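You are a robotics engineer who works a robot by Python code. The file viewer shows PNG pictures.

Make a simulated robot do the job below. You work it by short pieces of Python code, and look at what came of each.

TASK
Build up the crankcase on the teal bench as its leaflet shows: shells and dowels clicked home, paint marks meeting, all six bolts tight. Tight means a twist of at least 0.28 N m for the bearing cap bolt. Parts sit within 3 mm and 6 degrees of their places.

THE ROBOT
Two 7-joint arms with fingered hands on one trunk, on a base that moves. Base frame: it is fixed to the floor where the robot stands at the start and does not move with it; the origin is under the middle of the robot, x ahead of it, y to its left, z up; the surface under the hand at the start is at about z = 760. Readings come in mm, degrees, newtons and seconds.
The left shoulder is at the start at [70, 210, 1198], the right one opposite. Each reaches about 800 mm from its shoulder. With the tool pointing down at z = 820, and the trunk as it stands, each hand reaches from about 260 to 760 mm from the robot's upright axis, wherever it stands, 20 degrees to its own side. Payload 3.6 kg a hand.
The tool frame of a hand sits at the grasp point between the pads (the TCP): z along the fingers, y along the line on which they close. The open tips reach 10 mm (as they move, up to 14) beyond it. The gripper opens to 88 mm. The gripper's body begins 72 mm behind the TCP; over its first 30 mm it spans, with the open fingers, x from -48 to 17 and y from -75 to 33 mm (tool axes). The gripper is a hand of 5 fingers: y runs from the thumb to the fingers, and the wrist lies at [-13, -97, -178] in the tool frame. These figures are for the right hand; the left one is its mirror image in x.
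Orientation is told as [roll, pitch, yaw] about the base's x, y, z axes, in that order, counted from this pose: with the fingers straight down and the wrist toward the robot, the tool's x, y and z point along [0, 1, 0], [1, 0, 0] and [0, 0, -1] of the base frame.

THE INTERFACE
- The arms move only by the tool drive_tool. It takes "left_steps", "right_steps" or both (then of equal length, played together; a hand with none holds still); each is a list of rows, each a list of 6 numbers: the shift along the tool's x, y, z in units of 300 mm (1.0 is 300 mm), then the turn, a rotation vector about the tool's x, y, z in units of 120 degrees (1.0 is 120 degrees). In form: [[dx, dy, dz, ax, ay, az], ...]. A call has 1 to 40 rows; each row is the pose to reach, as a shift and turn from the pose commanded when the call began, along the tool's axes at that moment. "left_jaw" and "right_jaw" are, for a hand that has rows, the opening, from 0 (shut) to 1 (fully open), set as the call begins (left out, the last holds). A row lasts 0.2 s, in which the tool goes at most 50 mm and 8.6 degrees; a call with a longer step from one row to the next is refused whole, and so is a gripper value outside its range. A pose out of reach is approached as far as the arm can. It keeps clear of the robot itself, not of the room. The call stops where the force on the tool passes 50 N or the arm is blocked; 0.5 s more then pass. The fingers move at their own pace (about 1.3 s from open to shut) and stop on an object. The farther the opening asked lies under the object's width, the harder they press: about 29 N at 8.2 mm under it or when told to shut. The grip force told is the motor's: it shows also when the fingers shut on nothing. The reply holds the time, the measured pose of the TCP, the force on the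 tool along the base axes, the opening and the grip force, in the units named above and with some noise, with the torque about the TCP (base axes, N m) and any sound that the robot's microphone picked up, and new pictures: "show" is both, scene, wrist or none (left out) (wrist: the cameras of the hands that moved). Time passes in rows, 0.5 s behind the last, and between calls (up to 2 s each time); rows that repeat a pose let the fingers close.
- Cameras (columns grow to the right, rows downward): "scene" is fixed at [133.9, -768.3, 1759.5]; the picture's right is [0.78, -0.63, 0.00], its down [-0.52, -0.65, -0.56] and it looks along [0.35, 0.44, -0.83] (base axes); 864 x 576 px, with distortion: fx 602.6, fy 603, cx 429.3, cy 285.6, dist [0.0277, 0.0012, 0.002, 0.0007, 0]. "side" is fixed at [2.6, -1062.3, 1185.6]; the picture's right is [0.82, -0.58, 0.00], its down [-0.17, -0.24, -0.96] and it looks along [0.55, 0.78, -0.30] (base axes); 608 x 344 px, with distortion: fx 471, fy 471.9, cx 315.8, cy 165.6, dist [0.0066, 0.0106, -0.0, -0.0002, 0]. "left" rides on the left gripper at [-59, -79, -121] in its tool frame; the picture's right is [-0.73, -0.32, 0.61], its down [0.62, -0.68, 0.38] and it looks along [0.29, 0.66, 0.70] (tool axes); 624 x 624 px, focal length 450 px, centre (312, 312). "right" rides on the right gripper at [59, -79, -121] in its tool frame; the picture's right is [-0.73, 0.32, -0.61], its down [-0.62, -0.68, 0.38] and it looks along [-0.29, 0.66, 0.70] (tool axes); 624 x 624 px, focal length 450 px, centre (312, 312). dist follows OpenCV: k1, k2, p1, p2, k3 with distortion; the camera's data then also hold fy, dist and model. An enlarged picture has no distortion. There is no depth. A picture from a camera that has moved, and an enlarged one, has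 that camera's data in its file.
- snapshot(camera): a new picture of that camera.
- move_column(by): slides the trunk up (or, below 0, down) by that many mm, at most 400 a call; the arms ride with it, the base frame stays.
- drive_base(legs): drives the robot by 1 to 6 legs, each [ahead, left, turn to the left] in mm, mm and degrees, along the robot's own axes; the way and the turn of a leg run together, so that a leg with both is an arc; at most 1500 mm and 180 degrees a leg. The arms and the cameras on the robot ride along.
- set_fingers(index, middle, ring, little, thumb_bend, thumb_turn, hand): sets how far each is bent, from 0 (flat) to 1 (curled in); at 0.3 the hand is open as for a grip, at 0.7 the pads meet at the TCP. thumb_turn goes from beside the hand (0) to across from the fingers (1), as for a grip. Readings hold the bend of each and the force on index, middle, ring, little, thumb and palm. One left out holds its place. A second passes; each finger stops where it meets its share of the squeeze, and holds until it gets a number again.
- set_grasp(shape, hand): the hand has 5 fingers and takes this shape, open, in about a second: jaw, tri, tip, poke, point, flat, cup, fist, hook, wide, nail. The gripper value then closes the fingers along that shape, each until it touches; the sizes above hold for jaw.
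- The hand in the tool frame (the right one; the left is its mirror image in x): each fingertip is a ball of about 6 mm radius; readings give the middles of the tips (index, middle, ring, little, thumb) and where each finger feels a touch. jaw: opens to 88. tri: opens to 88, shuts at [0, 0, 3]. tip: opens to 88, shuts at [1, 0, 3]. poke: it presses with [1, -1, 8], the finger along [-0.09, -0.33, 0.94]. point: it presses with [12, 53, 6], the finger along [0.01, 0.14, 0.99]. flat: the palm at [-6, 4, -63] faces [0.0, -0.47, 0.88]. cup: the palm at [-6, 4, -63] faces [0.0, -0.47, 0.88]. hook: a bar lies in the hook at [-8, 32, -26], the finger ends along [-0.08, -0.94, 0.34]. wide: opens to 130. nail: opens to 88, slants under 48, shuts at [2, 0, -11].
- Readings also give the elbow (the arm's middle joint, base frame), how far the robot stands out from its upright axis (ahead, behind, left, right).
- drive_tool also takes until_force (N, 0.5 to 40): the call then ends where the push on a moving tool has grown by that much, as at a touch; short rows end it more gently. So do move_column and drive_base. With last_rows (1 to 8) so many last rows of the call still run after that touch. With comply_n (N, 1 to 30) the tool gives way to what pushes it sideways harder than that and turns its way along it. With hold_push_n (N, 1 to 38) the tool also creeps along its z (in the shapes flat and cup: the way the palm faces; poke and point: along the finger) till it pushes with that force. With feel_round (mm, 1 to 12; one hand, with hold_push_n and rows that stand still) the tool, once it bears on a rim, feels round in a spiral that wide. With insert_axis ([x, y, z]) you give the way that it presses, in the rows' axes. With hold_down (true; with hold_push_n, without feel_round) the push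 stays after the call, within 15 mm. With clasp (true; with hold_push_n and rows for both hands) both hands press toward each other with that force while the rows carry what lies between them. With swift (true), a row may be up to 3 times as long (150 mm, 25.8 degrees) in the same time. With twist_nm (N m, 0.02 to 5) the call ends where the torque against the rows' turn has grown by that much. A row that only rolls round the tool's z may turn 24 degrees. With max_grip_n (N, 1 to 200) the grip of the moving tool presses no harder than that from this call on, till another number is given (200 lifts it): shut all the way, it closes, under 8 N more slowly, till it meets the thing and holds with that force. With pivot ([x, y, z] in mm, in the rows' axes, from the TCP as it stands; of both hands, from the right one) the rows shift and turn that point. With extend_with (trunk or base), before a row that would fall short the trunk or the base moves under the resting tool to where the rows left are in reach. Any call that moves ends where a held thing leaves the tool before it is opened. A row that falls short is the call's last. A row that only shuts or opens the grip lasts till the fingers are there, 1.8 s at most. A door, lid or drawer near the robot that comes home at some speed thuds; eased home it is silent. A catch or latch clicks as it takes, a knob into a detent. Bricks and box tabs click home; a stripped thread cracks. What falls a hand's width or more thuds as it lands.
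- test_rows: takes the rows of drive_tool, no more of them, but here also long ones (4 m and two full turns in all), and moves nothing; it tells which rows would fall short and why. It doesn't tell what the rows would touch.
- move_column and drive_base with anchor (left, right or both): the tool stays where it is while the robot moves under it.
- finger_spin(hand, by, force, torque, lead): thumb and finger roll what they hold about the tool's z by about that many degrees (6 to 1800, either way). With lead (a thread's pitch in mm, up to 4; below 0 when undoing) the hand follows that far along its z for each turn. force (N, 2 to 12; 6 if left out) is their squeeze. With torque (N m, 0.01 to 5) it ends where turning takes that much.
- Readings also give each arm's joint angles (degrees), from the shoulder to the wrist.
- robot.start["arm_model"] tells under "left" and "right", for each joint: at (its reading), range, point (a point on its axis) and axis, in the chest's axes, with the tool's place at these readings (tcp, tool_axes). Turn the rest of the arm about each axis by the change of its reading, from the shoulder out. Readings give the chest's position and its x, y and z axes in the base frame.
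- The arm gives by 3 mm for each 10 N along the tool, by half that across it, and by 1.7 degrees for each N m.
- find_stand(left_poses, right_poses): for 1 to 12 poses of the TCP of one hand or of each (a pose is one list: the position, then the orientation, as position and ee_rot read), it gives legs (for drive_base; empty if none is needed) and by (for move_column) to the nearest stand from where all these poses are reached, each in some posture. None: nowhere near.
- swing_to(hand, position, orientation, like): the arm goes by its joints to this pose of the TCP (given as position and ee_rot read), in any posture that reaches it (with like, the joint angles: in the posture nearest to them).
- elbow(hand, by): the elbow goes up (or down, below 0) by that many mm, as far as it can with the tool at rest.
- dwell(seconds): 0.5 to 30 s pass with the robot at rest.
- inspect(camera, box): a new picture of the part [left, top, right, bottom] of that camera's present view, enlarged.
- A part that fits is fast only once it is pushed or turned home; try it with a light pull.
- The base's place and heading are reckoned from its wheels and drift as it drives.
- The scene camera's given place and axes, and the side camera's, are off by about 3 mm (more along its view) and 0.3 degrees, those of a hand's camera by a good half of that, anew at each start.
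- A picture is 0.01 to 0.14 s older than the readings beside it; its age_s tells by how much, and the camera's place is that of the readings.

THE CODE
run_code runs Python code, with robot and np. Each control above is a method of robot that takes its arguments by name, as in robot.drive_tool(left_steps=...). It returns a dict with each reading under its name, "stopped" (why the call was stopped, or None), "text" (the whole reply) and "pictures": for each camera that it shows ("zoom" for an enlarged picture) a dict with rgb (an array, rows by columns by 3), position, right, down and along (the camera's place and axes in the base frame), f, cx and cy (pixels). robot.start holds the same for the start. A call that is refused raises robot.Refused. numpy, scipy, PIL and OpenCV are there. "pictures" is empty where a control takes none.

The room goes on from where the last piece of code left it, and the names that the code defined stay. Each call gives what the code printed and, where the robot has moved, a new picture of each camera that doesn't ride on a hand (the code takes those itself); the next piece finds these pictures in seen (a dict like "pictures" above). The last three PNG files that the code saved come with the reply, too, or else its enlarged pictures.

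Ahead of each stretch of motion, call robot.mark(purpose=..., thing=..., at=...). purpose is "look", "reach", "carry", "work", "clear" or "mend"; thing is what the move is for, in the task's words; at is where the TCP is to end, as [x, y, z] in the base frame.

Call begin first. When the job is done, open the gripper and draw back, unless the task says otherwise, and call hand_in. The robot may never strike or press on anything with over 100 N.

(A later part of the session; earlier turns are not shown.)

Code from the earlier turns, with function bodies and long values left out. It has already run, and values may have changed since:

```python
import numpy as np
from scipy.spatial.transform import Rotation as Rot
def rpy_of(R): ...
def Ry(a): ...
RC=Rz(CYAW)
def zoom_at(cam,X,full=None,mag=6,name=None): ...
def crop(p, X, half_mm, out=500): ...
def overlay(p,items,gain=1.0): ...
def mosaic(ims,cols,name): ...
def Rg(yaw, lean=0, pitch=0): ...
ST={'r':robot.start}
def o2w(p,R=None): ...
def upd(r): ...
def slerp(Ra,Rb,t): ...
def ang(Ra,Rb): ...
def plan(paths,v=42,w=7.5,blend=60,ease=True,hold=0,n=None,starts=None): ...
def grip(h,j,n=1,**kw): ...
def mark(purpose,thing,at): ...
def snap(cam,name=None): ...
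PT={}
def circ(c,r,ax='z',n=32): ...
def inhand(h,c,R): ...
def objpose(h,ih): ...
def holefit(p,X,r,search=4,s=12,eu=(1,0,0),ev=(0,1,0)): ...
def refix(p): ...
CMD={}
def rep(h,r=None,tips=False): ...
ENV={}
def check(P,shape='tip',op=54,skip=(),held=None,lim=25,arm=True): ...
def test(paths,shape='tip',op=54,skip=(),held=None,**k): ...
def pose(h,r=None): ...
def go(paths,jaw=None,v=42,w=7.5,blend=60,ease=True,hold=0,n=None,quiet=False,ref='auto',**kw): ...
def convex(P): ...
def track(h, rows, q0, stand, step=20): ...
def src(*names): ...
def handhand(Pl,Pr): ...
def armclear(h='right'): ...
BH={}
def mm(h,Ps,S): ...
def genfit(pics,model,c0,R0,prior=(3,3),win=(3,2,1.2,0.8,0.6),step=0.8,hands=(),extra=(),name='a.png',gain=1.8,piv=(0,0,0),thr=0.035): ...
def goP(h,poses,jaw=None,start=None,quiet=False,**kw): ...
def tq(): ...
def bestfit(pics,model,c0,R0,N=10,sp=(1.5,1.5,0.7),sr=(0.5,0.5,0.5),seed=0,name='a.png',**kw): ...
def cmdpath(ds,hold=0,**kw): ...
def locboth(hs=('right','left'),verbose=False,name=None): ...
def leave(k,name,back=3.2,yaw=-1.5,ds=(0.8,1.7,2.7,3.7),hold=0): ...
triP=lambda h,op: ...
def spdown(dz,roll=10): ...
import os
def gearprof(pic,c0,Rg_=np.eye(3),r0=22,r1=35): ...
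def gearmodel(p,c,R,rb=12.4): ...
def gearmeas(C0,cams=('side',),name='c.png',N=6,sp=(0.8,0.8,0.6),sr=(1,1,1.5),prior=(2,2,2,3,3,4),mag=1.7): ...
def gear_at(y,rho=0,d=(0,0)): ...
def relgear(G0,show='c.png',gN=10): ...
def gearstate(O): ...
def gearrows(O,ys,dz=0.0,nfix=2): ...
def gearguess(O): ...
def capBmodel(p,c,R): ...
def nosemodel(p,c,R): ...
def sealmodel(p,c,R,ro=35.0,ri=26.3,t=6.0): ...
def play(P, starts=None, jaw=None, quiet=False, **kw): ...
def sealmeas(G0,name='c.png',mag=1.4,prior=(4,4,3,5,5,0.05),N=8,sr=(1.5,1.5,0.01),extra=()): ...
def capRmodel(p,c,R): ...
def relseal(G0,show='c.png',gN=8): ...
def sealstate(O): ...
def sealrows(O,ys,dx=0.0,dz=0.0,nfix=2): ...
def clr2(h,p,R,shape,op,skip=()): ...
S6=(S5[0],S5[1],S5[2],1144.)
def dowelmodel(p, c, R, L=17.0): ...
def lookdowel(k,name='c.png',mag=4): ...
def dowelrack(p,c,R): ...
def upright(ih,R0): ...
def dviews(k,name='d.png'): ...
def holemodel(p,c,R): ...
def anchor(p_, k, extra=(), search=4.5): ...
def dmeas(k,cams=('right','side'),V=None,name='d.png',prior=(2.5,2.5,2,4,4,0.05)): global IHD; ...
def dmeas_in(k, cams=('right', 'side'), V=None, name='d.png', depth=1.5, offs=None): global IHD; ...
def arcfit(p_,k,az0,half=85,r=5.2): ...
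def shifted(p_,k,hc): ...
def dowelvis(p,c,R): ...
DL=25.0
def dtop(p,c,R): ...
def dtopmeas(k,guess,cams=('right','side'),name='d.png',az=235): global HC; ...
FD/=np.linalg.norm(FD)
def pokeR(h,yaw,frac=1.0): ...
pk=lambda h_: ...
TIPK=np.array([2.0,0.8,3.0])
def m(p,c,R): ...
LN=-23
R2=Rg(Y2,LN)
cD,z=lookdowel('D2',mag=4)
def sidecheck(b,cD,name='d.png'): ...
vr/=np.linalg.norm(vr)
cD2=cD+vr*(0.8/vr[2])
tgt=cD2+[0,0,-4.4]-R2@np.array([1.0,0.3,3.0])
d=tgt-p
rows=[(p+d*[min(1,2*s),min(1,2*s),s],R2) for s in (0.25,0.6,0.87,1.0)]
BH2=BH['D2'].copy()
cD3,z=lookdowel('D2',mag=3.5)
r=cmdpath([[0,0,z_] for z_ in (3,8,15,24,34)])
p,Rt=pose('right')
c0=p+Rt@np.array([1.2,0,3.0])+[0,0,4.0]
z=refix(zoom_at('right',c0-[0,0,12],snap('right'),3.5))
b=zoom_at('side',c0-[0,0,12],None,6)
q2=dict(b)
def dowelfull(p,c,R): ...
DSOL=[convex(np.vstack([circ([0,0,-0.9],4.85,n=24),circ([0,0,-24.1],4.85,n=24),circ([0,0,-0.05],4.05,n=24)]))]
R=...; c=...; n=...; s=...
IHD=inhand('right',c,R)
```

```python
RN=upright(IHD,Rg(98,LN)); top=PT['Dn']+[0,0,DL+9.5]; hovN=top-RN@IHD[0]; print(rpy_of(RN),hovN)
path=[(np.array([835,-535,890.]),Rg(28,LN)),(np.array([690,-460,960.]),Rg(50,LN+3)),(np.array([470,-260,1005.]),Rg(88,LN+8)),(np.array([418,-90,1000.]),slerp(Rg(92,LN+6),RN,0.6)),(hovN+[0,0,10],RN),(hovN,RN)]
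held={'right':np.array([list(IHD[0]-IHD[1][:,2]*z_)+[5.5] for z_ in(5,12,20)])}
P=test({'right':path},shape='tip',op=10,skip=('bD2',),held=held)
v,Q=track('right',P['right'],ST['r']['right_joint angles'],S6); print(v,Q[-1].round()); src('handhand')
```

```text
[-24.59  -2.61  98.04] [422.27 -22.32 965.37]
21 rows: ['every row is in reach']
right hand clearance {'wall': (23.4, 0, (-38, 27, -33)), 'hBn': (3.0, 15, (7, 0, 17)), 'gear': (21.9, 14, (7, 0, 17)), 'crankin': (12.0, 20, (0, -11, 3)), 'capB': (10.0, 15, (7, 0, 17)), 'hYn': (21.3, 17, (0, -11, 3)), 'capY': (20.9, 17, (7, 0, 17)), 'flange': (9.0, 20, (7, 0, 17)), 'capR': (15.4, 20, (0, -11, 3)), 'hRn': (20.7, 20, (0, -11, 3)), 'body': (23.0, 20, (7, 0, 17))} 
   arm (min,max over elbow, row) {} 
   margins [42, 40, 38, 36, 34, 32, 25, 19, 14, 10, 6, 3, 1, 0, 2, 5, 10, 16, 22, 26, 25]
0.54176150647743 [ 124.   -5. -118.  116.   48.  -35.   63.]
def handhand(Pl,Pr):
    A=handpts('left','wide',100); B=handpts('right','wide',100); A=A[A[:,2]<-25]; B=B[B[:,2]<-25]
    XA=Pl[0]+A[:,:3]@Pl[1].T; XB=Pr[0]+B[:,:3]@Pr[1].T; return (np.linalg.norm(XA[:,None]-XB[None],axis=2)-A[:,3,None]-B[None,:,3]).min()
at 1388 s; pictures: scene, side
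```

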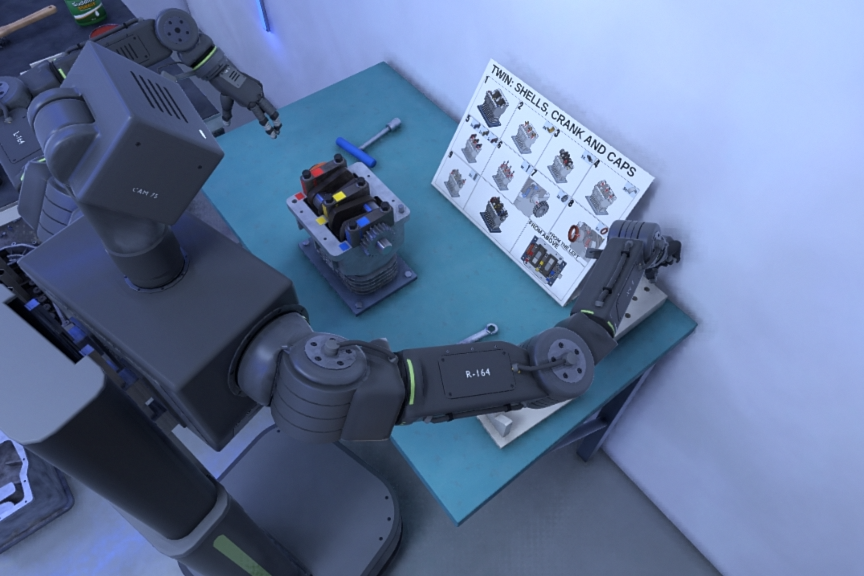

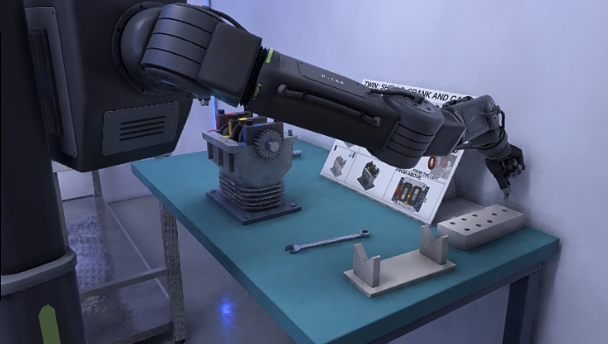

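```python
path=[(np.array([835,-535,890.]),Rg(28,LN)),(np.array([715,-440,970.]),Rg(48,LN+5)),(np.array([575,-200,1030.]),Rg(80,LN+12)),(np.array([440,-35,1030.]),slerp(Rg(92,LN+8),RN,0.7)),(hovN+[-2,0,22],RN),(hovN,RN)]
P=test({'right':path},shape='tip',op=10,skip=('bD2',),held=held,blend=45)
v,Q=track('right',P['right'],ST['r']['right_joint angles'],S6); print(v,Q[-1].round()); print(min(handhand(pose('left'),q_) for q_ in P['right']))
```

```text
21 rows: ['every row is in reach']
right hand clearance {'wall': (23.5, 0, (-38, 27, -33)), 'crankin': (12.0, 20, (0, -11, 3)), 'capR': (15.4, 20, (0, -11, 3)), 'hRn': (18.7, 18, (7, 0, 17)), 'flange': (9.0, 20, (7, 0, 17)), 'body': (23.0, 20, (7, 0, 17))} 
   arm (min,max over elbow, row) {} 
   margins [42, 40, 38, 37, 34, 31, 31, 29, 27, 26, 25, 25, 26, 26, 25, 25, 26, 28, 27, 25, 25]
24.982553480273737 [ 106.    2. -105.  116.   51.  -51.   43.]
71.09662182328536
at 1388 s; pictures: scene, side
```

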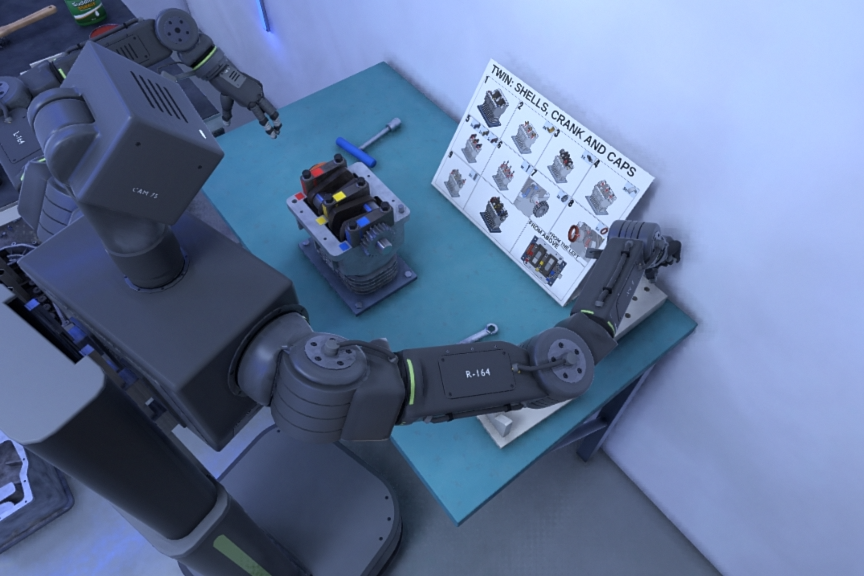

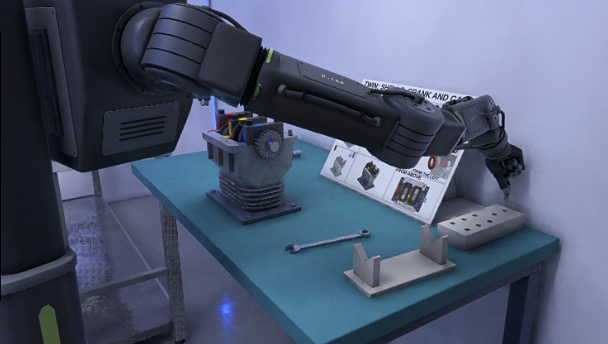

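```python
path[3]=(np.array([426,-28,1032.]),slerp(Rg(92,LN+8),RN,0.75))
P,_=plan({'right':path},blend=45,v=40); check(P,'tip',10,('bD2',),held)
r=go({'right':path},v=40,blend=45); rep('right',tips=True); print(armclear('right'))
V=dviews('Dn')
```

```text
right hand clearance {'wall': (22.5, 0, (-38, 27, -33)), 'capR': (15.4, 22, (0, -11, 3)), 'hRn': (20.7, 22, (0, -11, 3)), 'flange': (9.0, 22, (7, 0, 17)), 'crankin': (12.0, 22, (0, -11, 3)), 'body': (23.0, 22, (7, 0, 17))} 
   arm (min,max over elbow, row) {} 
   margins [42, 40, 38, 37, 35, 32, 31, 31, 29, 27, 26, 25, 25, 26, 26, 24, 24, 24, 26, 28, 26, 25, 25]
t=1394.2 right p=[422.28 -22.45 964.96] rpy=[-24.4   -2.64  98.03] F=[ 1.2  0.3 -0.2] T=[-0.01  0.05 -0.01] w=2.0 g=5.1 ff=[5.1, 0.1, 0.1, 0.1, 5.1, 0.0] q=[88.8, 4.3, -92.1, 115.5, 47.4, -64.8, 30.0] cz=1143.6
   err [ 0.01 -0.13 -0.42] 0.2 meas-cmd [ 0.01 -0.18 -0.57] 0.27 rows 23
t=1394.2 right p=[422.28 -22.45 964.96] rpy=[-24.4   -2.64  98.03] F=[ 1.2  0.3 -0.2] T=[-0.01  0.05 -0.01] w=2.0 g=5.1 ff=[5.1, 0.1, 0.1, 0.1, 5.1, 0.0] q=[88.8, 4.3, -92.1, 115.5, 47.4, -64.8, 30.0] cz=1143.6
  tips [[0.8, 7.5, 3.9], [-7.1, -1.2, -47.1], [-21.1, -3.4, -54.3], [-30.4, -4.5, -58.3], [0.2, -9.6, 3.2]] bend [0.66, 0.99, 1.0, 1.0, 0.68, 1.0]
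[(110, 'hBn'), (120, 'capB'), (120, 'hYn')]
at 1394 s; pictures: scene, side, d.png
```

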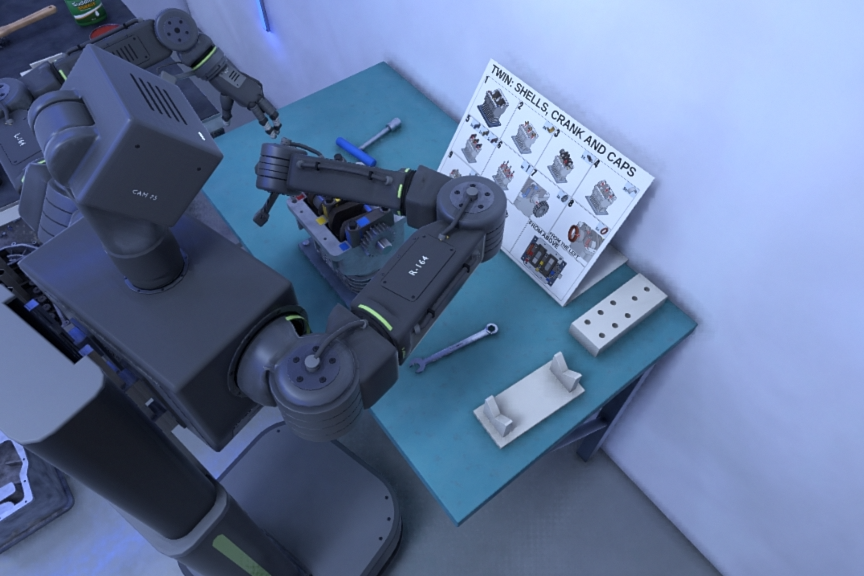

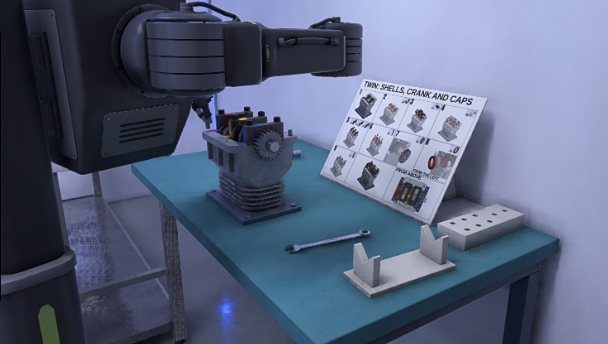

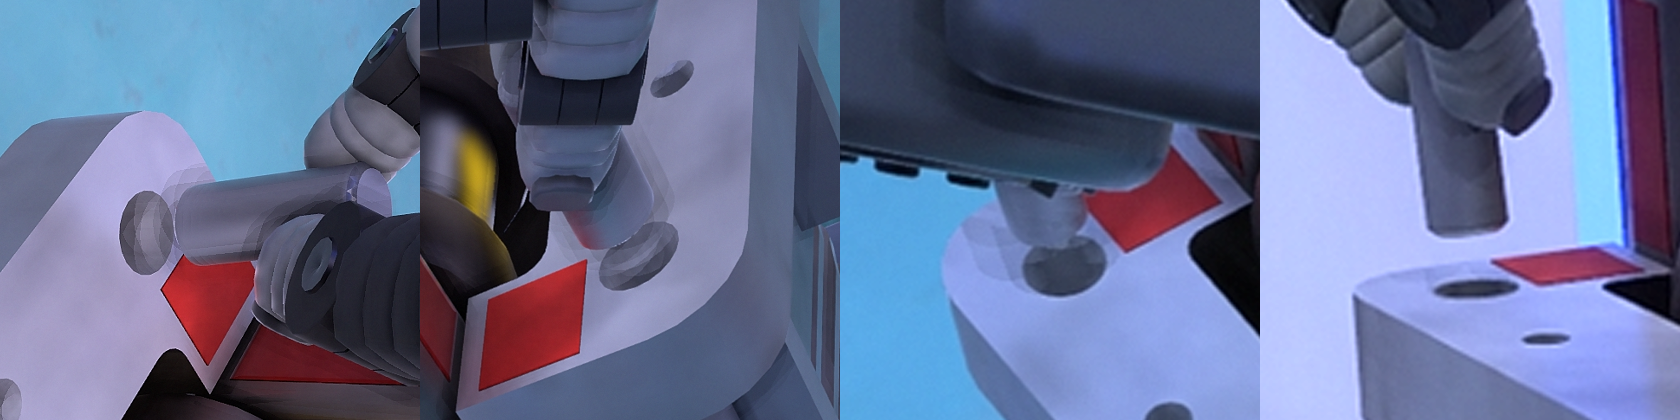

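```python
def anchor(p_,k,extra=(),search=4.5,off=(0,0,0)):
    X,qq,im=holefit(p_,PT[k]+np.array(off),5.25,search)
    try:
        c,R,s,n=genfit([p_],lambda p,c,R:([circ([0,0,0],5.25,n=40)],[]),X,np.eye(3),prior=(1.5,1.5,0.02,0.02,0.02,0.02),win=(1.0,0.7,0.5),step=0.5,extra=extra,name=None); X=c
    except Exception as e: print('fit',e); s=0
    d=X-PT[k]; v=PT[k]-p_['position']; v/=np.linalg.norm(v); dp=d-v*(d@v); o=dict(p_); o['position']=p_['position']-dp
    print(' ',p_.get('cam'),'hole off',d.round(2),'q',round(qq,1),round(s,2)); return o,dp
ANC={}
def dmeas(k,cams=('right','left','scene','side'),V=None,name='d.png',prior=(2.5,2.5,2,4,4,0.05),keep=()):
    global IHD
    V=V or dviews(k,'_v.png'); c0,R0=objpose('right',IHD); pics=[]
    for cm in cams:
        if cm in keep: o=dict(V[cm]); o['position']=o['position']-ANC[cm]
        else: o,ANC[cm]=anchor(V[cm],k,extra=[(c0,R0,DSOL)] if cm=='right' else (),off=(2,-2,0) if cm=='left' else (0,0,0))
        pics.append(o)
    c,R,s,n=bestfit(pics,dowelfull,c0-ANC['right'],R0,N=14,sp=(1,1,1.2),sr=(2,2,0.01),prior=prior,hands=('right',),piv=(0,0,-4),name=None,gain=1.6)
    tip=c-R[:,2]*DL; d=(tip-PT[k])@RC; a=R[:,2]@RC; IHD=inhand('right',c+ANC['right'],R)
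    print('score',round(s,2),n,'TIP-hole',d.round(2),'top-hole',((c-PT[k])@RC).round(2),'tilt',np.degrees(a[:2]).round(1),'in tool',IHD[0].round(1))
    mosaic([overlay(crop(p_,PT[k]+[0,0,14],22,420),[(dowelfull(p_,c,R)[0],c,R),([circ([0,0,0],5.25)],PT[k],np.eye(3))],1.5) for p_ in pics],len(pics),name)
    if os.path.exists('_v.png'): os.remove('_v.png')
    return c,R,d
IH0=IHD
for DL in (26,25):
    IHD=IH0; c,R,d=dmeas('Dn',V=V,name='d%d.png'%DL)
```

```text
right hole off [ 1.7  -1.74  0.  ] q 13.5 0.87
  left hole off [ 3.07 -3.69  0.  ] q 10.2 0.75
  scene hole off [-0.06  0.09 -0.  ] q 7.9 0.7
  side hole off [ 0.03  0.17 -0.  ] q 5.0 0.83
scores [0.63, 0.63, 0.63, 0.63, 0.63, 0.63]
score 0.61 [(70, 99), (49, 69), (0, 0), (56, 107)] TIP-hole [-0.1   0.76  6.97] top-hole [-0.86  2.76 32.89] tilt [-1.7  4.4] in tool [-1.4  1.4  0.6]
  right hole off [ 1.7  -1.74  0.  ] q 13.5 0.87
  left hole off [ 3.07 -3.69  0.  ] q 10.2 0.75
  scene hole off [-0.06  0.09 -0.  ] q 7.9 0.7
  side hole off [ 0.03  0.17 -0.  ] q 5.0 0.83
scores [0.66, 0.66, 0.66, 0.66, 0.66, 0.66]
score 0.67 [(68, 91), (49, 66), (0, 0), (59, 95)] TIP-hole [-0.12  0.71  6.98] top-hole [-0.71  2.94 31.88] tilt [-1.4  5.1] in tool [-1.1  1.6  1.6]
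at 1394 s; pictures: d26.png, d25.png
```

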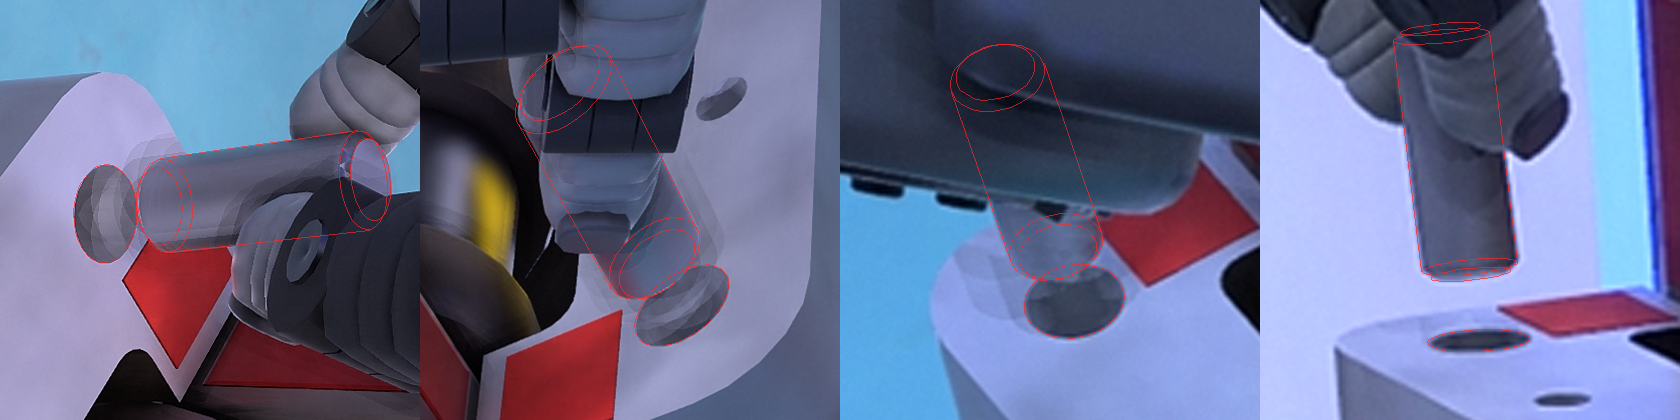

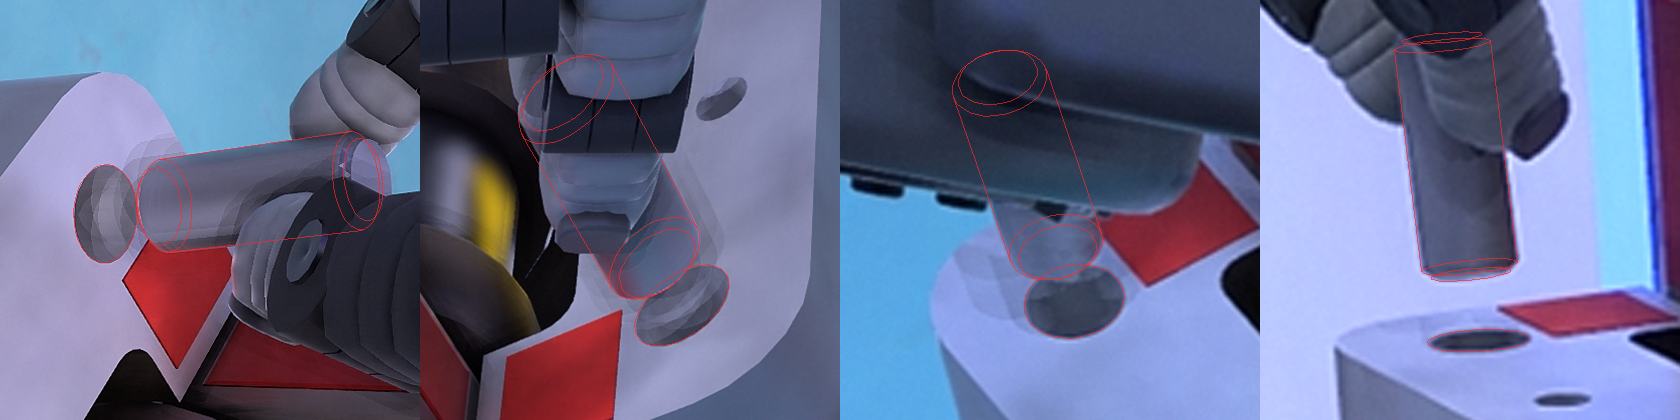

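```python
DL=26; IHD=IH0; c,R,d=dmeas('Dn',V=V,name='_x.png'); os.remove('_x.png')
def drows(c,R,d,hs,nfix=2,fixtilt=True):
    p,Rt=o2w(*CMD['right']); tip=c-R[:,2]*DL+ANC['right']+(p-pose('right')[0]); q=Rot.align_vectors([[0,0,1]],[R[:,2]])[0].as_rotvec()*fixtilt; rows=[]
    for i,h_ in enumerate(hs):
        s=min(1,(i+1)/nfix); Q=Rot.from_rotvec(q*s).as_matrix(); rows.append((tip+RC@np.array([-d[0]*s,-d[1]*s,h_-d[2]])+Q@(p-tip),Q@Rt))
    return rows,(p,Rt)
rows,st=drows(c,R,d,[5,3,1.8])
mark('work','second dowel into its hole',rows[-1][0]-[0,0,9])
r=goP('right',rows,start=st)
c,R,d=dmeas('Dn',cams=('right','left','side'),keep=('left','side'))
```

```text
right hole off [ 1.7  -1.74  0.  ] q 13.5 0.87
  left hole off [ 3.07 -3.69  0.  ] q 10.2 0.75
  scene hole off [-0.06  0.09 -0.  ] q 7.9 0.7
  side hole off [ 0.03  0.17 -0.  ] q 5.0 0.83
scores [0.63, 0.63, 0.63, 0.63, 0.63, 0.63]
score 0.61 [(70, 99), (49, 69), (0, 0), (56, 107)] TIP-hole [-0.1   0.76  6.97] top-hole [-0.86  2.76 32.89] tilt [-1.7  4.4] in tool [-1.4  1.4  0.6]
t=1395.3 right p=[423.36 -25.11 960.49] rpy=[-23.51  -7.05  97.93] F=[ 1.2 -0.3 -0.5] T=[-0.01 -0.02  0.01] w=1.7 g=5.5 ff=[4.9, 0.1, 0.1, 0.0, 5.1, 0.1] q=[85.9, 7.2, -92.3, 117.9, 42.2, -62.0, 32.1] cz=1143.6
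  right hole off [ 2.49 -1.07  0.  ] q 11.2 0.77
scores [0.66, 0.65, 0.65, 0.65, 0.65, 0.64]
score 0.65 [(72, 103), (61, 75), (59, 106)] TIP-hole [0.25 0.21 1.96] top-hole [ 0.38  0.45 27.96] tilt [0.3 0.5] in tool [-1.9  1.9  1. ]
at 1395 s; pictures: scene, side, d.png
```

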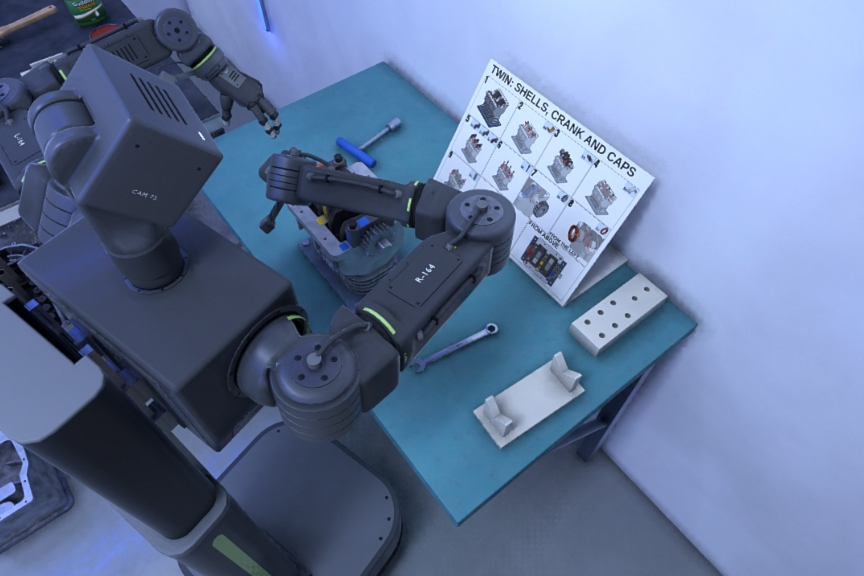

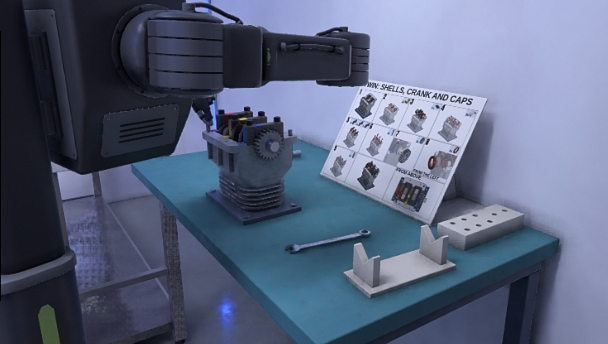

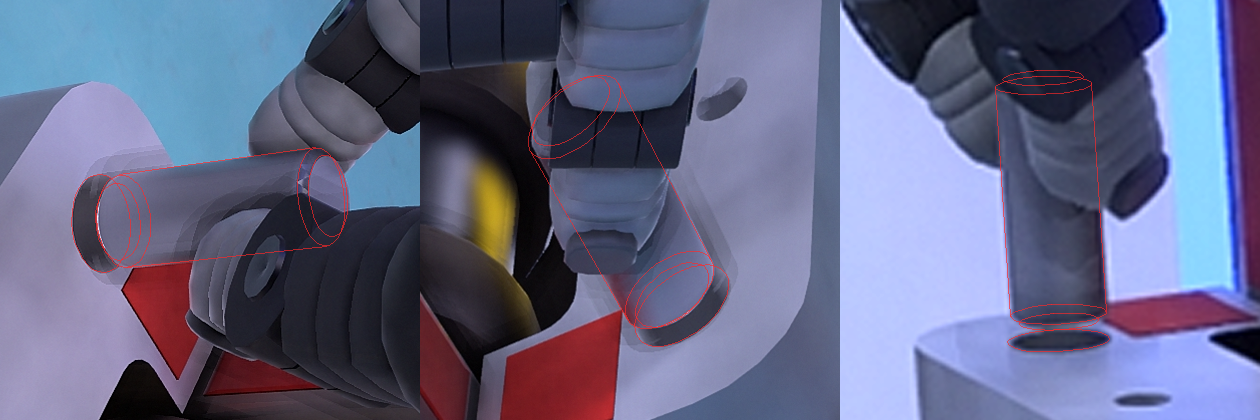

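```python
rows,st=drows(c,R,d,[1.0,0,-1.2,-2.6,-4.2,-6,-7.5,-9,-10.5],fixtilt=False); p1=pose('right')[0]; h0=d[2]
r=goP('right',rows,start=st,until_force=2.5); rep('right',tips=True); dz=pose('right')[0]-p1; print('moved',dz,'tip',h0+dz[2])
V=dviews('Dn')
```

```text
t=1397.4 right p=[423.19 -24.32 953.31] rpy=[-23.49  -6.99  97.93] F=[-0.3 -0.6 -0.3] T=[ 0.01 -0.04  0.03] w=1.9 g=5.2 ff=[5.5, 0.0, 0.1, 0.0, 5.7, 0.1] q=[85.0, 7.1, -92.8, 117.7, 41.2, -61.9, 32.2] cz=1143.5
   >> stopped in row 8 (right hand): the force on the tool changed by as much as was asked; the commanded pose now lies on the row's line, as far along as the tool got
t=1397.4 right p=[423.19 -24.32 953.31] rpy=[-23.49  -6.99  97.93] F=[-0.3 -0.6 -0.3] T=[ 0.01 -0.04  0.03] w=1.9 g=5.2 ff=[5.5, 0.0, 0.1, 0.0, 5.7, 0.1] q=[85.0, 7.1, -92.8, 117.7, 41.2, -61.9, 32.2] cz=1143.5
  tips [[0.8, 7.5, 3.9], [-7.1, -1.2, -47.1], [-21.1, -3.4, -54.3], [-30.4, -4.5, -58.3], [1.7, -10.5, 3.1]] bend [0.66, 0.99, 1.0, 1.0, 0.68, 1.0]
   >> stopped in row 8 (right hand): the force on the tool changed by as much as was asked; the commanded pose now lies on the row's line, as far along as the tool got
moved [-0.16  0.79 -7.17] tip -5.214342113035059
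at 1397 s; pictures: scene, side, d.png
```

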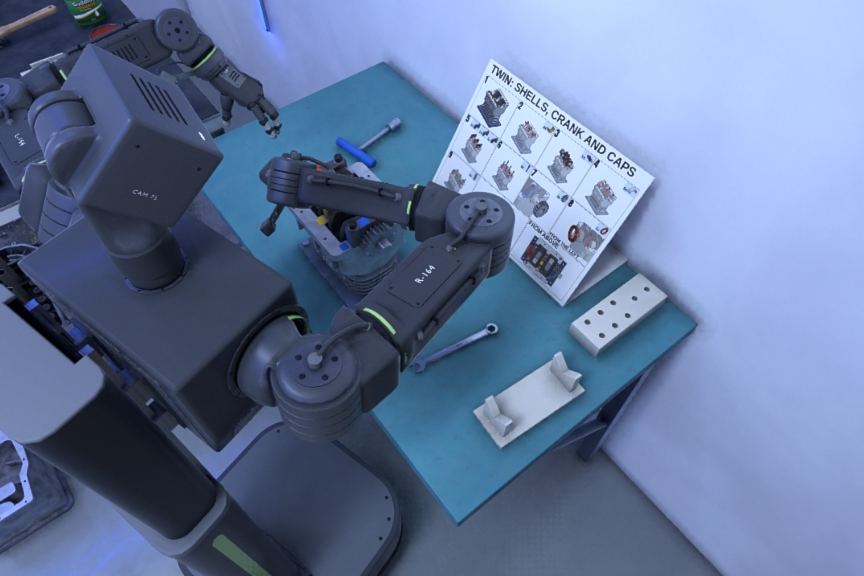

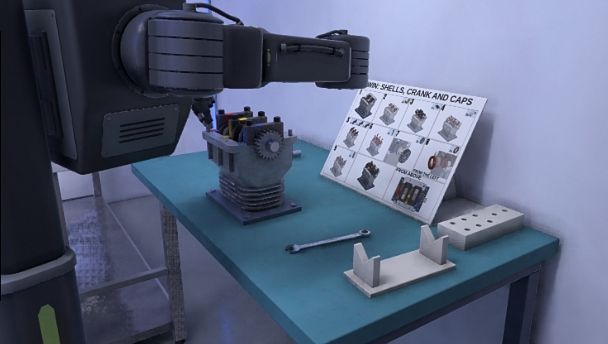

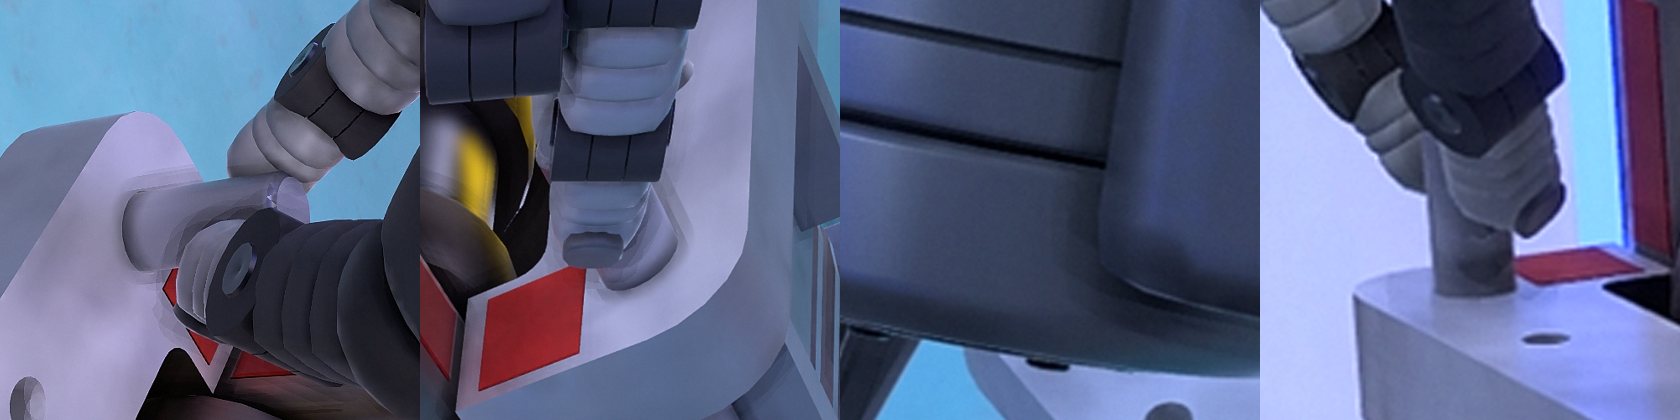

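```python
def dtopmeas2(k,h_,cams=('right','left','side'),V=None,name='d.png',az=215):
    V=V or dviews(k,'_v.png'); pics=[]
    for cm in cams:
        if cm=='right':
            a6=refix(zoom_at('right',PT[k],snap('right'),6))
            def ma(p,c,R):
                t=np.radians(np.linspace(az-75,az+75,30)); return [np.c_[5.25*np.cos(t),5.25*np.sin(t),0*t]],[]
            hc,_,s,n=bestfit([a6],ma,PT[k]+[2,-1.3,0],np.eye(3),N=14,sp=(0.7,0.7,0.001),sr=(0.001,0.001,0.001),prior=(1.5,1.5,0.02,0.02,0.02,0.02),win=(0.6,0.4,0.3),step=0.3,name=None); print('hole',(hc-PT[k]).round(2),round(s,2))
            o=shifted(V[cm],k,hc); ANC['right']=V[cm]['position']-o['position']
        else: o=dict(V[cm]); o['position']=o['position']-ANC[cm]
        pics.append(o)
    def m(p,c,R):
        ln,S=dowelfull(p,c,R); return ln[:2]+[np.array([l[0],l[0]+(l[1]-l[0])*(h_-2.5)/(DL-1.6)]) for l in ln[4:]],S
    c,R,s,n=bestfit(pics,m,PT[k]+[0,0,h_],np.eye(3),N=20,sp=(0.3,0.3,0.9),sr=(2.5,2.5,0.01),prior=(0.35,0.35,3,8,8,0.05),hands=('right',),piv=(0,0,-h_),name=None,win=(1.2,0.8,0.5,0.3),step=0.4)
    top=(c-PT[k])@RC; ax=R[:,2]@RC; print(round(s,2),n,'top',top.round(2),np.degrees(ax[:2]).round(1),'axis at mouth',(top-ax*top[2]/ax[2]).round(2))
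    mosaic([overlay(crop(p_,PT[k]+[0,0,12],19,500),[(m(p_,c,R)[0],c,R),([circ([0,0,0],5.25)],PT[k],np.eye(3))],1.5) for p_ in pics],len(pics),name)
    if os.path.exists('_v.png'): os.remove('_v.png')
    return c,R,top
c,R,top=dtopmeas2('Dn',21,V=V)
```

```text
scores [0.81, 0.81, 0.81, 0.81, 0.81, 0.81]
hole [ 1.48 -0.85  0.  ] 0.82
scores [0.58, 0.57, 0.57, 0.57, 0.57, 0.57]
0.57 [(53, 101), (18, 32), (56, 80)] top [-0.36  0.27 21.52] [-0.9  0.9] axis at mouth [-0.02 -0.06  0.  ]
at 1397 s; pictures: d.png
```

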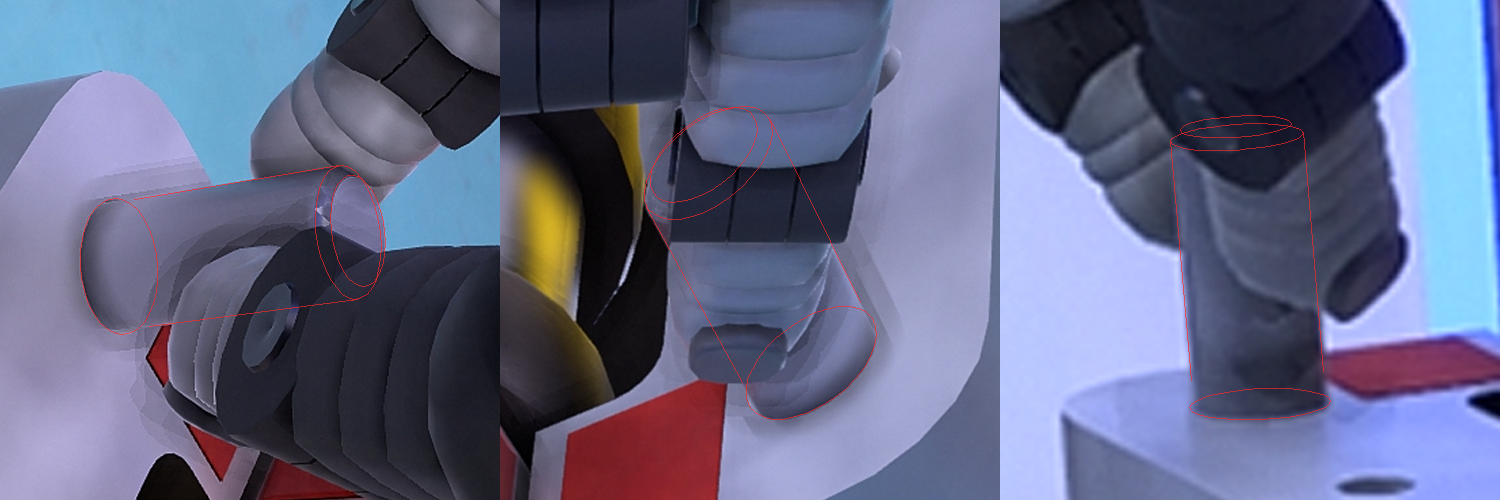

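```python
p1=pose('right')[0]; corr=RC@np.array([0.3,-0.3,0])
mark('work','press the second dowel home',p1+[0,0,-7.5])
r=cmdpath([corr+[0,0,-h_] for h_ in (1.5,3,4.5,6,7.5,9,10.2)],until_force=6); rep('right',tips=True); dz=pose('right')[0]-p1; print('moved',dz); print([l for l in r['text'].split('\n') if 'touch' in l])
c,R,top=dtopmeas2('Dn',21.5+dz[2])
```

```text
t=1399.1 right p=[423.55 -25.53 951.58] rpy=[-23.51  -7.02  97.94] F=[0.9 0.4 1.2] T=[0.01 0.02 0.01] w=2.1 g=5.4 ff=[5.5, 0.0, 0.0, 0.0, 5.2, 0.1] q=[84.6, 7.2, -93.0, 117.6, 40.7, -61.7, 32.1] cz=1143.5
  tips [[0.8, 7.5, 3.9], [-7.1, -1.2, -47.1], [-21.1, -3.4, -54.3], [-30.4, -4.5, -58.3], [0.7, -8.3, 2.8]] bend [0.66, 0.99, 1.0, 1.0, 0.68, 1.0]
   >> stopped in row 6 (right hand): the force on the tool changed by as much as was asked; the commanded pose now lies on the row's line, as far along as the tool got
moved [ 0.36 -1.22 -1.73]
['right_touch: [[1.2, 5.3, 3.4], -, -, -, [0.7, -4.9, 2.6]]']
scores [0.82, 0.82, 0.82, 0.82, 0.82, 0.82]
hole [ 1.6  -1.01  0.  ] 0.82
scores [0.46, 0.44, 0.43, 0.43, 0.42, 0.42]
0.42 [(28, 64), (8, 31), (34, 59)] top [ 0.34 -0.16 19.76] [ 0.9 -0.3] axis at mouth [ 0.03 -0.04  0.  ]
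at 1399 s; pictures: scene, side, d.png
```

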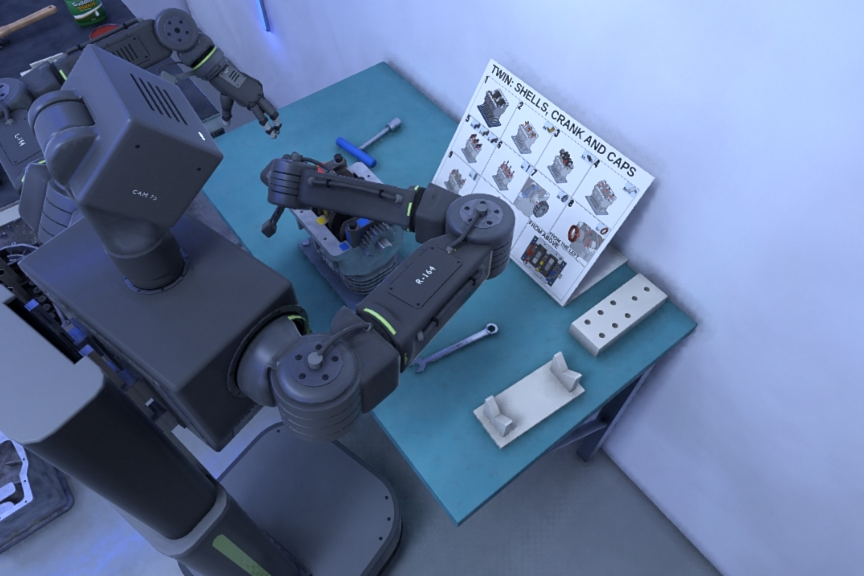

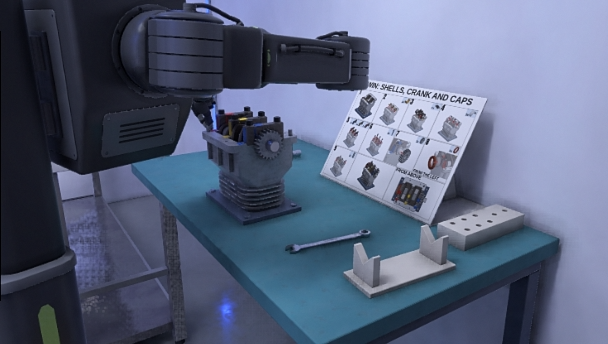

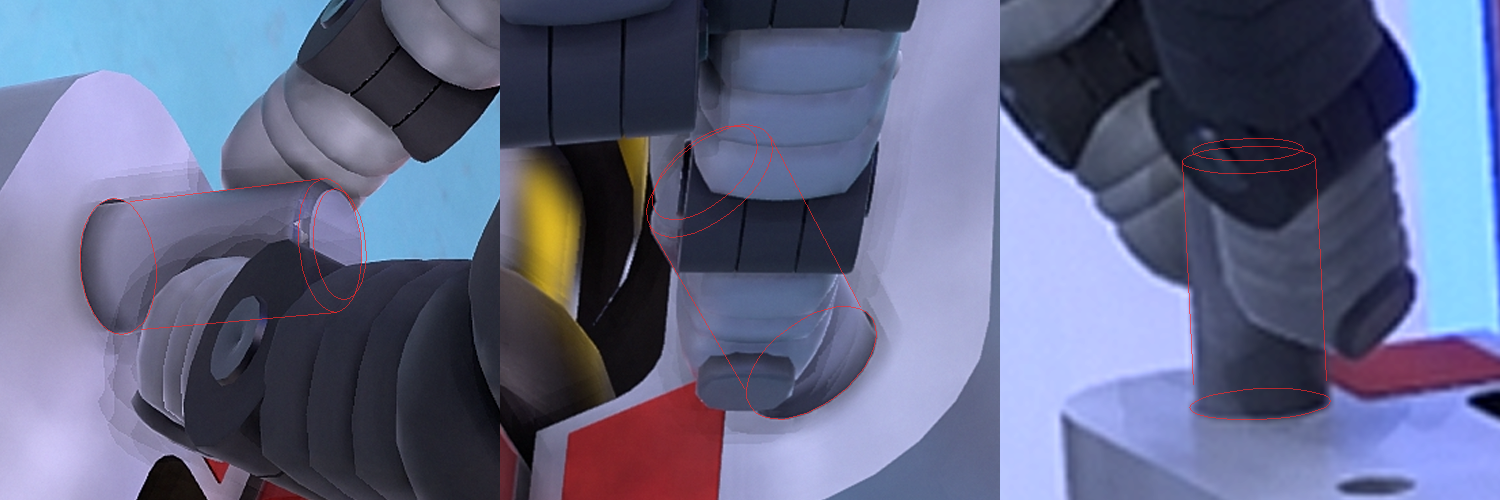

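```python
def pokepose(h,R_,k,h_,off=np.zeros(3)):
    t=TIPK*([-1,1,1] if h=='left' else [1,1,1]); return PT[k]+off+[0,0,h_+6.5]-R_@t
for yaw in (95,105,115,125,135):
    for ln in (0,-8,-14):
        R_=pokeR('right',yaw)@Ry(ln); p_=pokepose('right',R_,'Dn',12)
        print('R',yaw,ln,round(mm('right',[(p_,R_)],S6)),clr2('right',p_,R_,'poke',0,('flange','body')))
for yaw in (-75,-60,-45,-30,-15,0):
    R_=pokeR('left',yaw); p_=pokepose('left',R_,'Dn',12)
    print('L',yaw,round(mm('left',[(p_,R_)],S6)),clr2('left',p_,R_,'poke',0,('flange','body')))
```

```text
R 95 0 34 [(-6.4, 'hRn', (-23, 9, -28)), (1.5, 'capR', (-23, 0, -28))]
R 95 -8 29 [(-1.3, 'hRn', (-23, 9, -28)), (5.2, 'capR', (-23, 0, -28))]
R 95 -14 26 [(2.7, 'hRn', (-23, 9, -28)), (8.0, 'capR', (-23, 0, -28))]
R 105 0 39 [(-7.9, 'hRn', (-23, 0, -28)), (1.3, 'capR', (-23, 0, -28))]
R 105 -8 34 [(-4.0, 'hRn', (-23, 0, -28)), (4.7, 'capR', (-23, 0, -28))]
R 105 -14 30 [(-0.0, 'hRn', (-23, 0, -28)), (7.1, 'capR', (-23, 0, -28))]
R 115 0 37 [(-8.0, 'hRn', (-23, 0, -28)), (1.3, 'capR', (-23, 0, -28))]
R 115 -8 39 [(-4.6, 'hRn', (-23, 0, -28)), (4.7, 'capR', (-23, 0, -28))]
R 115 -14 36 [(-1.3, 'hRn', (-23, 0, -28)), (7.0, 'capR', (-23, 0, -28))]
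R 125 0 34 [(-7.2, 'hRn', (-23, 0, -28)), (0.1, 'crankin', (0, -14, -22))]
R 125 -8 37 [(-4.4, 'hRn', (-23, 0, -28)), (2.3, 'crankin', (0, -14, -22))]
R 125 -14 39 [(-1.4, 'hRn', (-23, 0, -28)), (4.0, 'crankin', (0, -14, -22))]
R 135 0 29 [(-5.5, 'hRn', (-23, 0, -28)), (-1.3, 'crankin', (0, -14, -22))]
R 135 -8 34 [(-3.3, 'hRn', (-23, 0, -28)), (0.3, 'crankin', (0, -14, -22))]
R 135 -14 36 [(-0.9, 'hRn', (-23, 0, -28)), (1.5, 'crankin', (0, -14, -22))]
L -75 26 [(-4.8, 'hRn', (23, 9, -28)), (1.8, 'capR', (23, 0, -28))]
L -60 17 [(-4.3, 'hRn', (23, 18, -28)), (4.5, 'capR', (23, 9, -28))]
L -45 9 [(-1.7, 'hRn', (23, 27, -28)), (7.3, 'capR', (23, 18, -28))]
L -30 0 [(0.5, 'hRn', (23, 27, -28)), (8.3, 'capR', (9, 27, -24))]
L -15 -7 [(3.0, 'hRn', (9, 27, -24)), (8.9, 'capR', (9, 27, -24))]
L 0 -13 [(6.1, 'hRn', (9, 27, -24)), (10.3, 'capR', (9, 27, -24))]
at 1399 s; pictures: none, as the robot has not moved
```

```python
for yaw in (70,78,86,94):
    for ln in (-10,-14,-18):
        for fr_ in (1.0,1.3):
            R_=pokeR('right',yaw,fr_)@Ry(ln); p_=pokepose('right',R_,'Dn',12.5); f_=R_@FD
            print('R',yaw,ln,fr_,'finger tilt',round(np.degrees(np.arccos(-f_[2]))),round(mm('right',[(p_,R_)],S6)),clr2('right',p_,R_,'poke',0,('flange','body')))
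print(ENV['hRn'],rpy_of(pose('right')[1]))
```

```text
R 70 -10 1.0 finger tilt 9 22 [(2.1, 'hRn', (-23, 18, -28)), (10.3, 'capR', (-23, 9, -28))]
R 70 -10 1.3 finger tilt 9 20 [(2.5, 'hRn', (-23, 18, -28)), (10.6, 'capR', (-23, 9, -28))]
R 70 -14 1.0 finger tilt 13 22 [(4.8, 'hRn', (-23, 18, -28)), (12.2, 'capR', (-23, 9, -28))]
R 70 -14 1.3 finger tilt 13 20 [(5.0, 'hRn', (-23, 18, -28)), (12.5, 'capR', (-23, 9, -28))]
R 70 -18 1.0 finger tilt 17 19 [(7.4, 'hRn', (-23, 18, -28)), (14.3, 'capR', (-23, 9, -28))]
R 70 -18 1.3 finger tilt 16 18 [(7.6, 'hRn', (-23, 18, -28)), (14.4, 'capR', (-23, 9, -28))]
R 78 -10 1.0 finger tilt 9 23 [(2.0, 'hRn', (-23, 18, -28)), (9.4, 'capR', (-23, 9, -28))]
R 78 -10 1.3 finger tilt 9 21 [(1.6, 'hRn', (-23, 18, -28)), (9.0, 'capR', (-23, 9, -28))]
R 78 -14 1.0 finger tilt 13 23 [(4.6, 'hRn', (-23, 18, -28)), (11.4, 'capR', (-23, 9, -28))]
R 78 -14 1.3 finger tilt 13 21 [(4.3, 'hRn', (-23, 18, -28)), (11.0, 'capR', (-23, 9, -28))]
R 78 -18 1.0 finger tilt 17 22 [(7.3, 'hRn', (-23, 18, -28)), (13.4, 'capR', (-23, 9, -28))]
R 78 -18 1.3 finger tilt 16 20 [(6.9, 'hRn', (-23, 18, -28)), (13.0, 'capR', (-23, 9, -28))]
R 86 -10 1.0 finger tilt 9 25 [(0.8, 'hRn', (-23, 9, -28)), (8.2, 'capR', (-23, 0, -28))]
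R 86 -10 1.3 finger tilt 9 23 [(0.7, 'hRn', (-23, 9, -28)), (8.1, 'capR', (-23, 9, -28))]
R 86 -14 1.0 finger tilt 13 24 [(3.5, 'hRn', (-23, 9, -28)), (10.1, 'capR', (-23, 0, -28))]
R 86 -14 1.3 finger tilt 13 22 [(3.4, 'hRn', (-23, 9, -28)), (10.0, 'capR', (-23, 9, -28))]
R 86 -18 1.0 finger tilt 17 23 [(6.3, 'hRn', (-23, 9, -28)), (12.2, 'capR', (-23, 0, -28))]
R 86 -18 1.3 finger tilt 16 21 [(6.0, 'hRn', (-23, 9, -28)), (11.9, 'capR', (-23, 9, -28))]
R 94 -10 1.0 finger tilt 9 28 [(0.3, 'hRn', (-23, 9, -28)), (6.7, 'capR', (-23, 0, -28))]
R 94 -10 1.3 finger tilt 9 27 [(-1.2, 'hRn', (-23, 9, -28)), (6.0, 'capR', (-23, 0, -28))]
R 94 -14 1.0 finger tilt 13 26 [(3.0, 'hRn', (-23, 9, -28)), (8.6, 'capR', (-23, 0, -28))]
R 94 -14 1.3 finger tilt 13 25 [(1.6, 'hRn', (-23, 9, -28)), (7.9, 'capR', (-23, 0, -28))]
R 94 -18 1.0 finger tilt 17 24 [(5.7, 'hRn', (-23, 9, -28)), (10.7, 'capR', (-23, 0, -28))]
R 94 -18 1.3 finger tilt 16 23 [(4.3, 'hRn', (-23, 9, -28)), (9.9, 'capR', (-23, 0, -28))]
(array([459.65, -18.12, 974.36]), array([[1., 0., 0.],
       [0., 1., 0.],
       [0., 0., 1.]]), array([8. , 8. , 6.1])) [-23.51  -7.02  97.94]
at 1399 s; pictures: none, as the robot has not moved
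```

```python
RPN=pokeR('right',86)@Ry(-14); OFN=np.array([1.6,-1.0,0]); pkn=lambda h_: pokepose('right',RPN,'Dn',h_,OFN)
p,Rt=pose('right')
rows=[(p,Rt),(p+[0,0,2],Rt),(p+[0,0,10],slerp(Rt,RPN,0.12)),(pkn(34)*0.6+(p+[0,0,17])*0.4,slerp(Rt,RPN,0.42)),(pkn(34),slerp(Rt,RPN,0.75)),(pkn(34),RPN)]
print(ang(Rt,RPN),pkn(34)-p); check({'right':rows},'tip',26,('flange','body'))
mark('reach','top of the second dowel, to press it home',pkn(34))
r=goP('right',rows,jaw=24/88)
r=upd(robot.set_grasp(shape='poke',hand='right')); rep('right',tips=True)
c,R,top=dtopmeas2('Dn',19.7,az=235)
```

```text
21.20691867208516 [ 2.05  0.67 23.94]
right hand clearance {'crankin': (9.5, 0, (0, -19, 3)), 'capR': (14.7, 0, (-23, 0, -28)), 'hRn': (9.8, 0, (-38, 0, -33))} 
   arm (min,max over elbow, row) {} 
   margins [26, 26, 25, 24, 24, 23]
t=1401.9 right p=[426.62 -25.17 974.06] rpy=[ -8.43 -19.24  84.91] F=[ 0.7  1.2 -0.4] T=[0.01 0.01 0.  ] w=23.7 g=0.1 ff=[0.0, 0.0, 0.0, 0.0, 0.0, 0.0] q=[76.5, 13.0, -85.5, 120.7, 36.2, -58.5, 44.4] cz=1143.6
t=1403.5 right p=[426.59 -25.25 974.05] rpy=[ -8.43 -19.23  84.9 ] F=[0.2 0.2 0.6] T=[-0.02  0.    0.  ] w=0.0 g=0.1 ff=[0.0, 0.0, 0.0, 0.1, 0.0, 0.0] q=[76.5, 13.0, -85.5, 120.7, 36.2, -58.6, 44.4] cz=1143.6
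  tips [[2.0, 4.7, 4.0], [-7.6, -3.2, -36.5], [-21.1, -5.4, -44.2], [-32.2, -7.3, -46.8], [9.5, 2.0, -32.9]] bend [0.68, 0.9, 0.93, 0.92, 1.0, 0.93]
scores [0.82, 0.82, 0.82, 0.82, 0.71, 0.59]
hole [ 0.7  -1.23 -0.  ] 0.82
scores [0.83, 0.83, 0.83, 0.83, 0.83, 0.83]
0.82 [(195, 227), (186, 227), (153, 186)] top [ 0.44 -0.41 19.12] [ 1.1 -0.6] axis at mouth [ 0.09 -0.21  0.  ]
at 1404 s; pictures: scene, side, d.png
```

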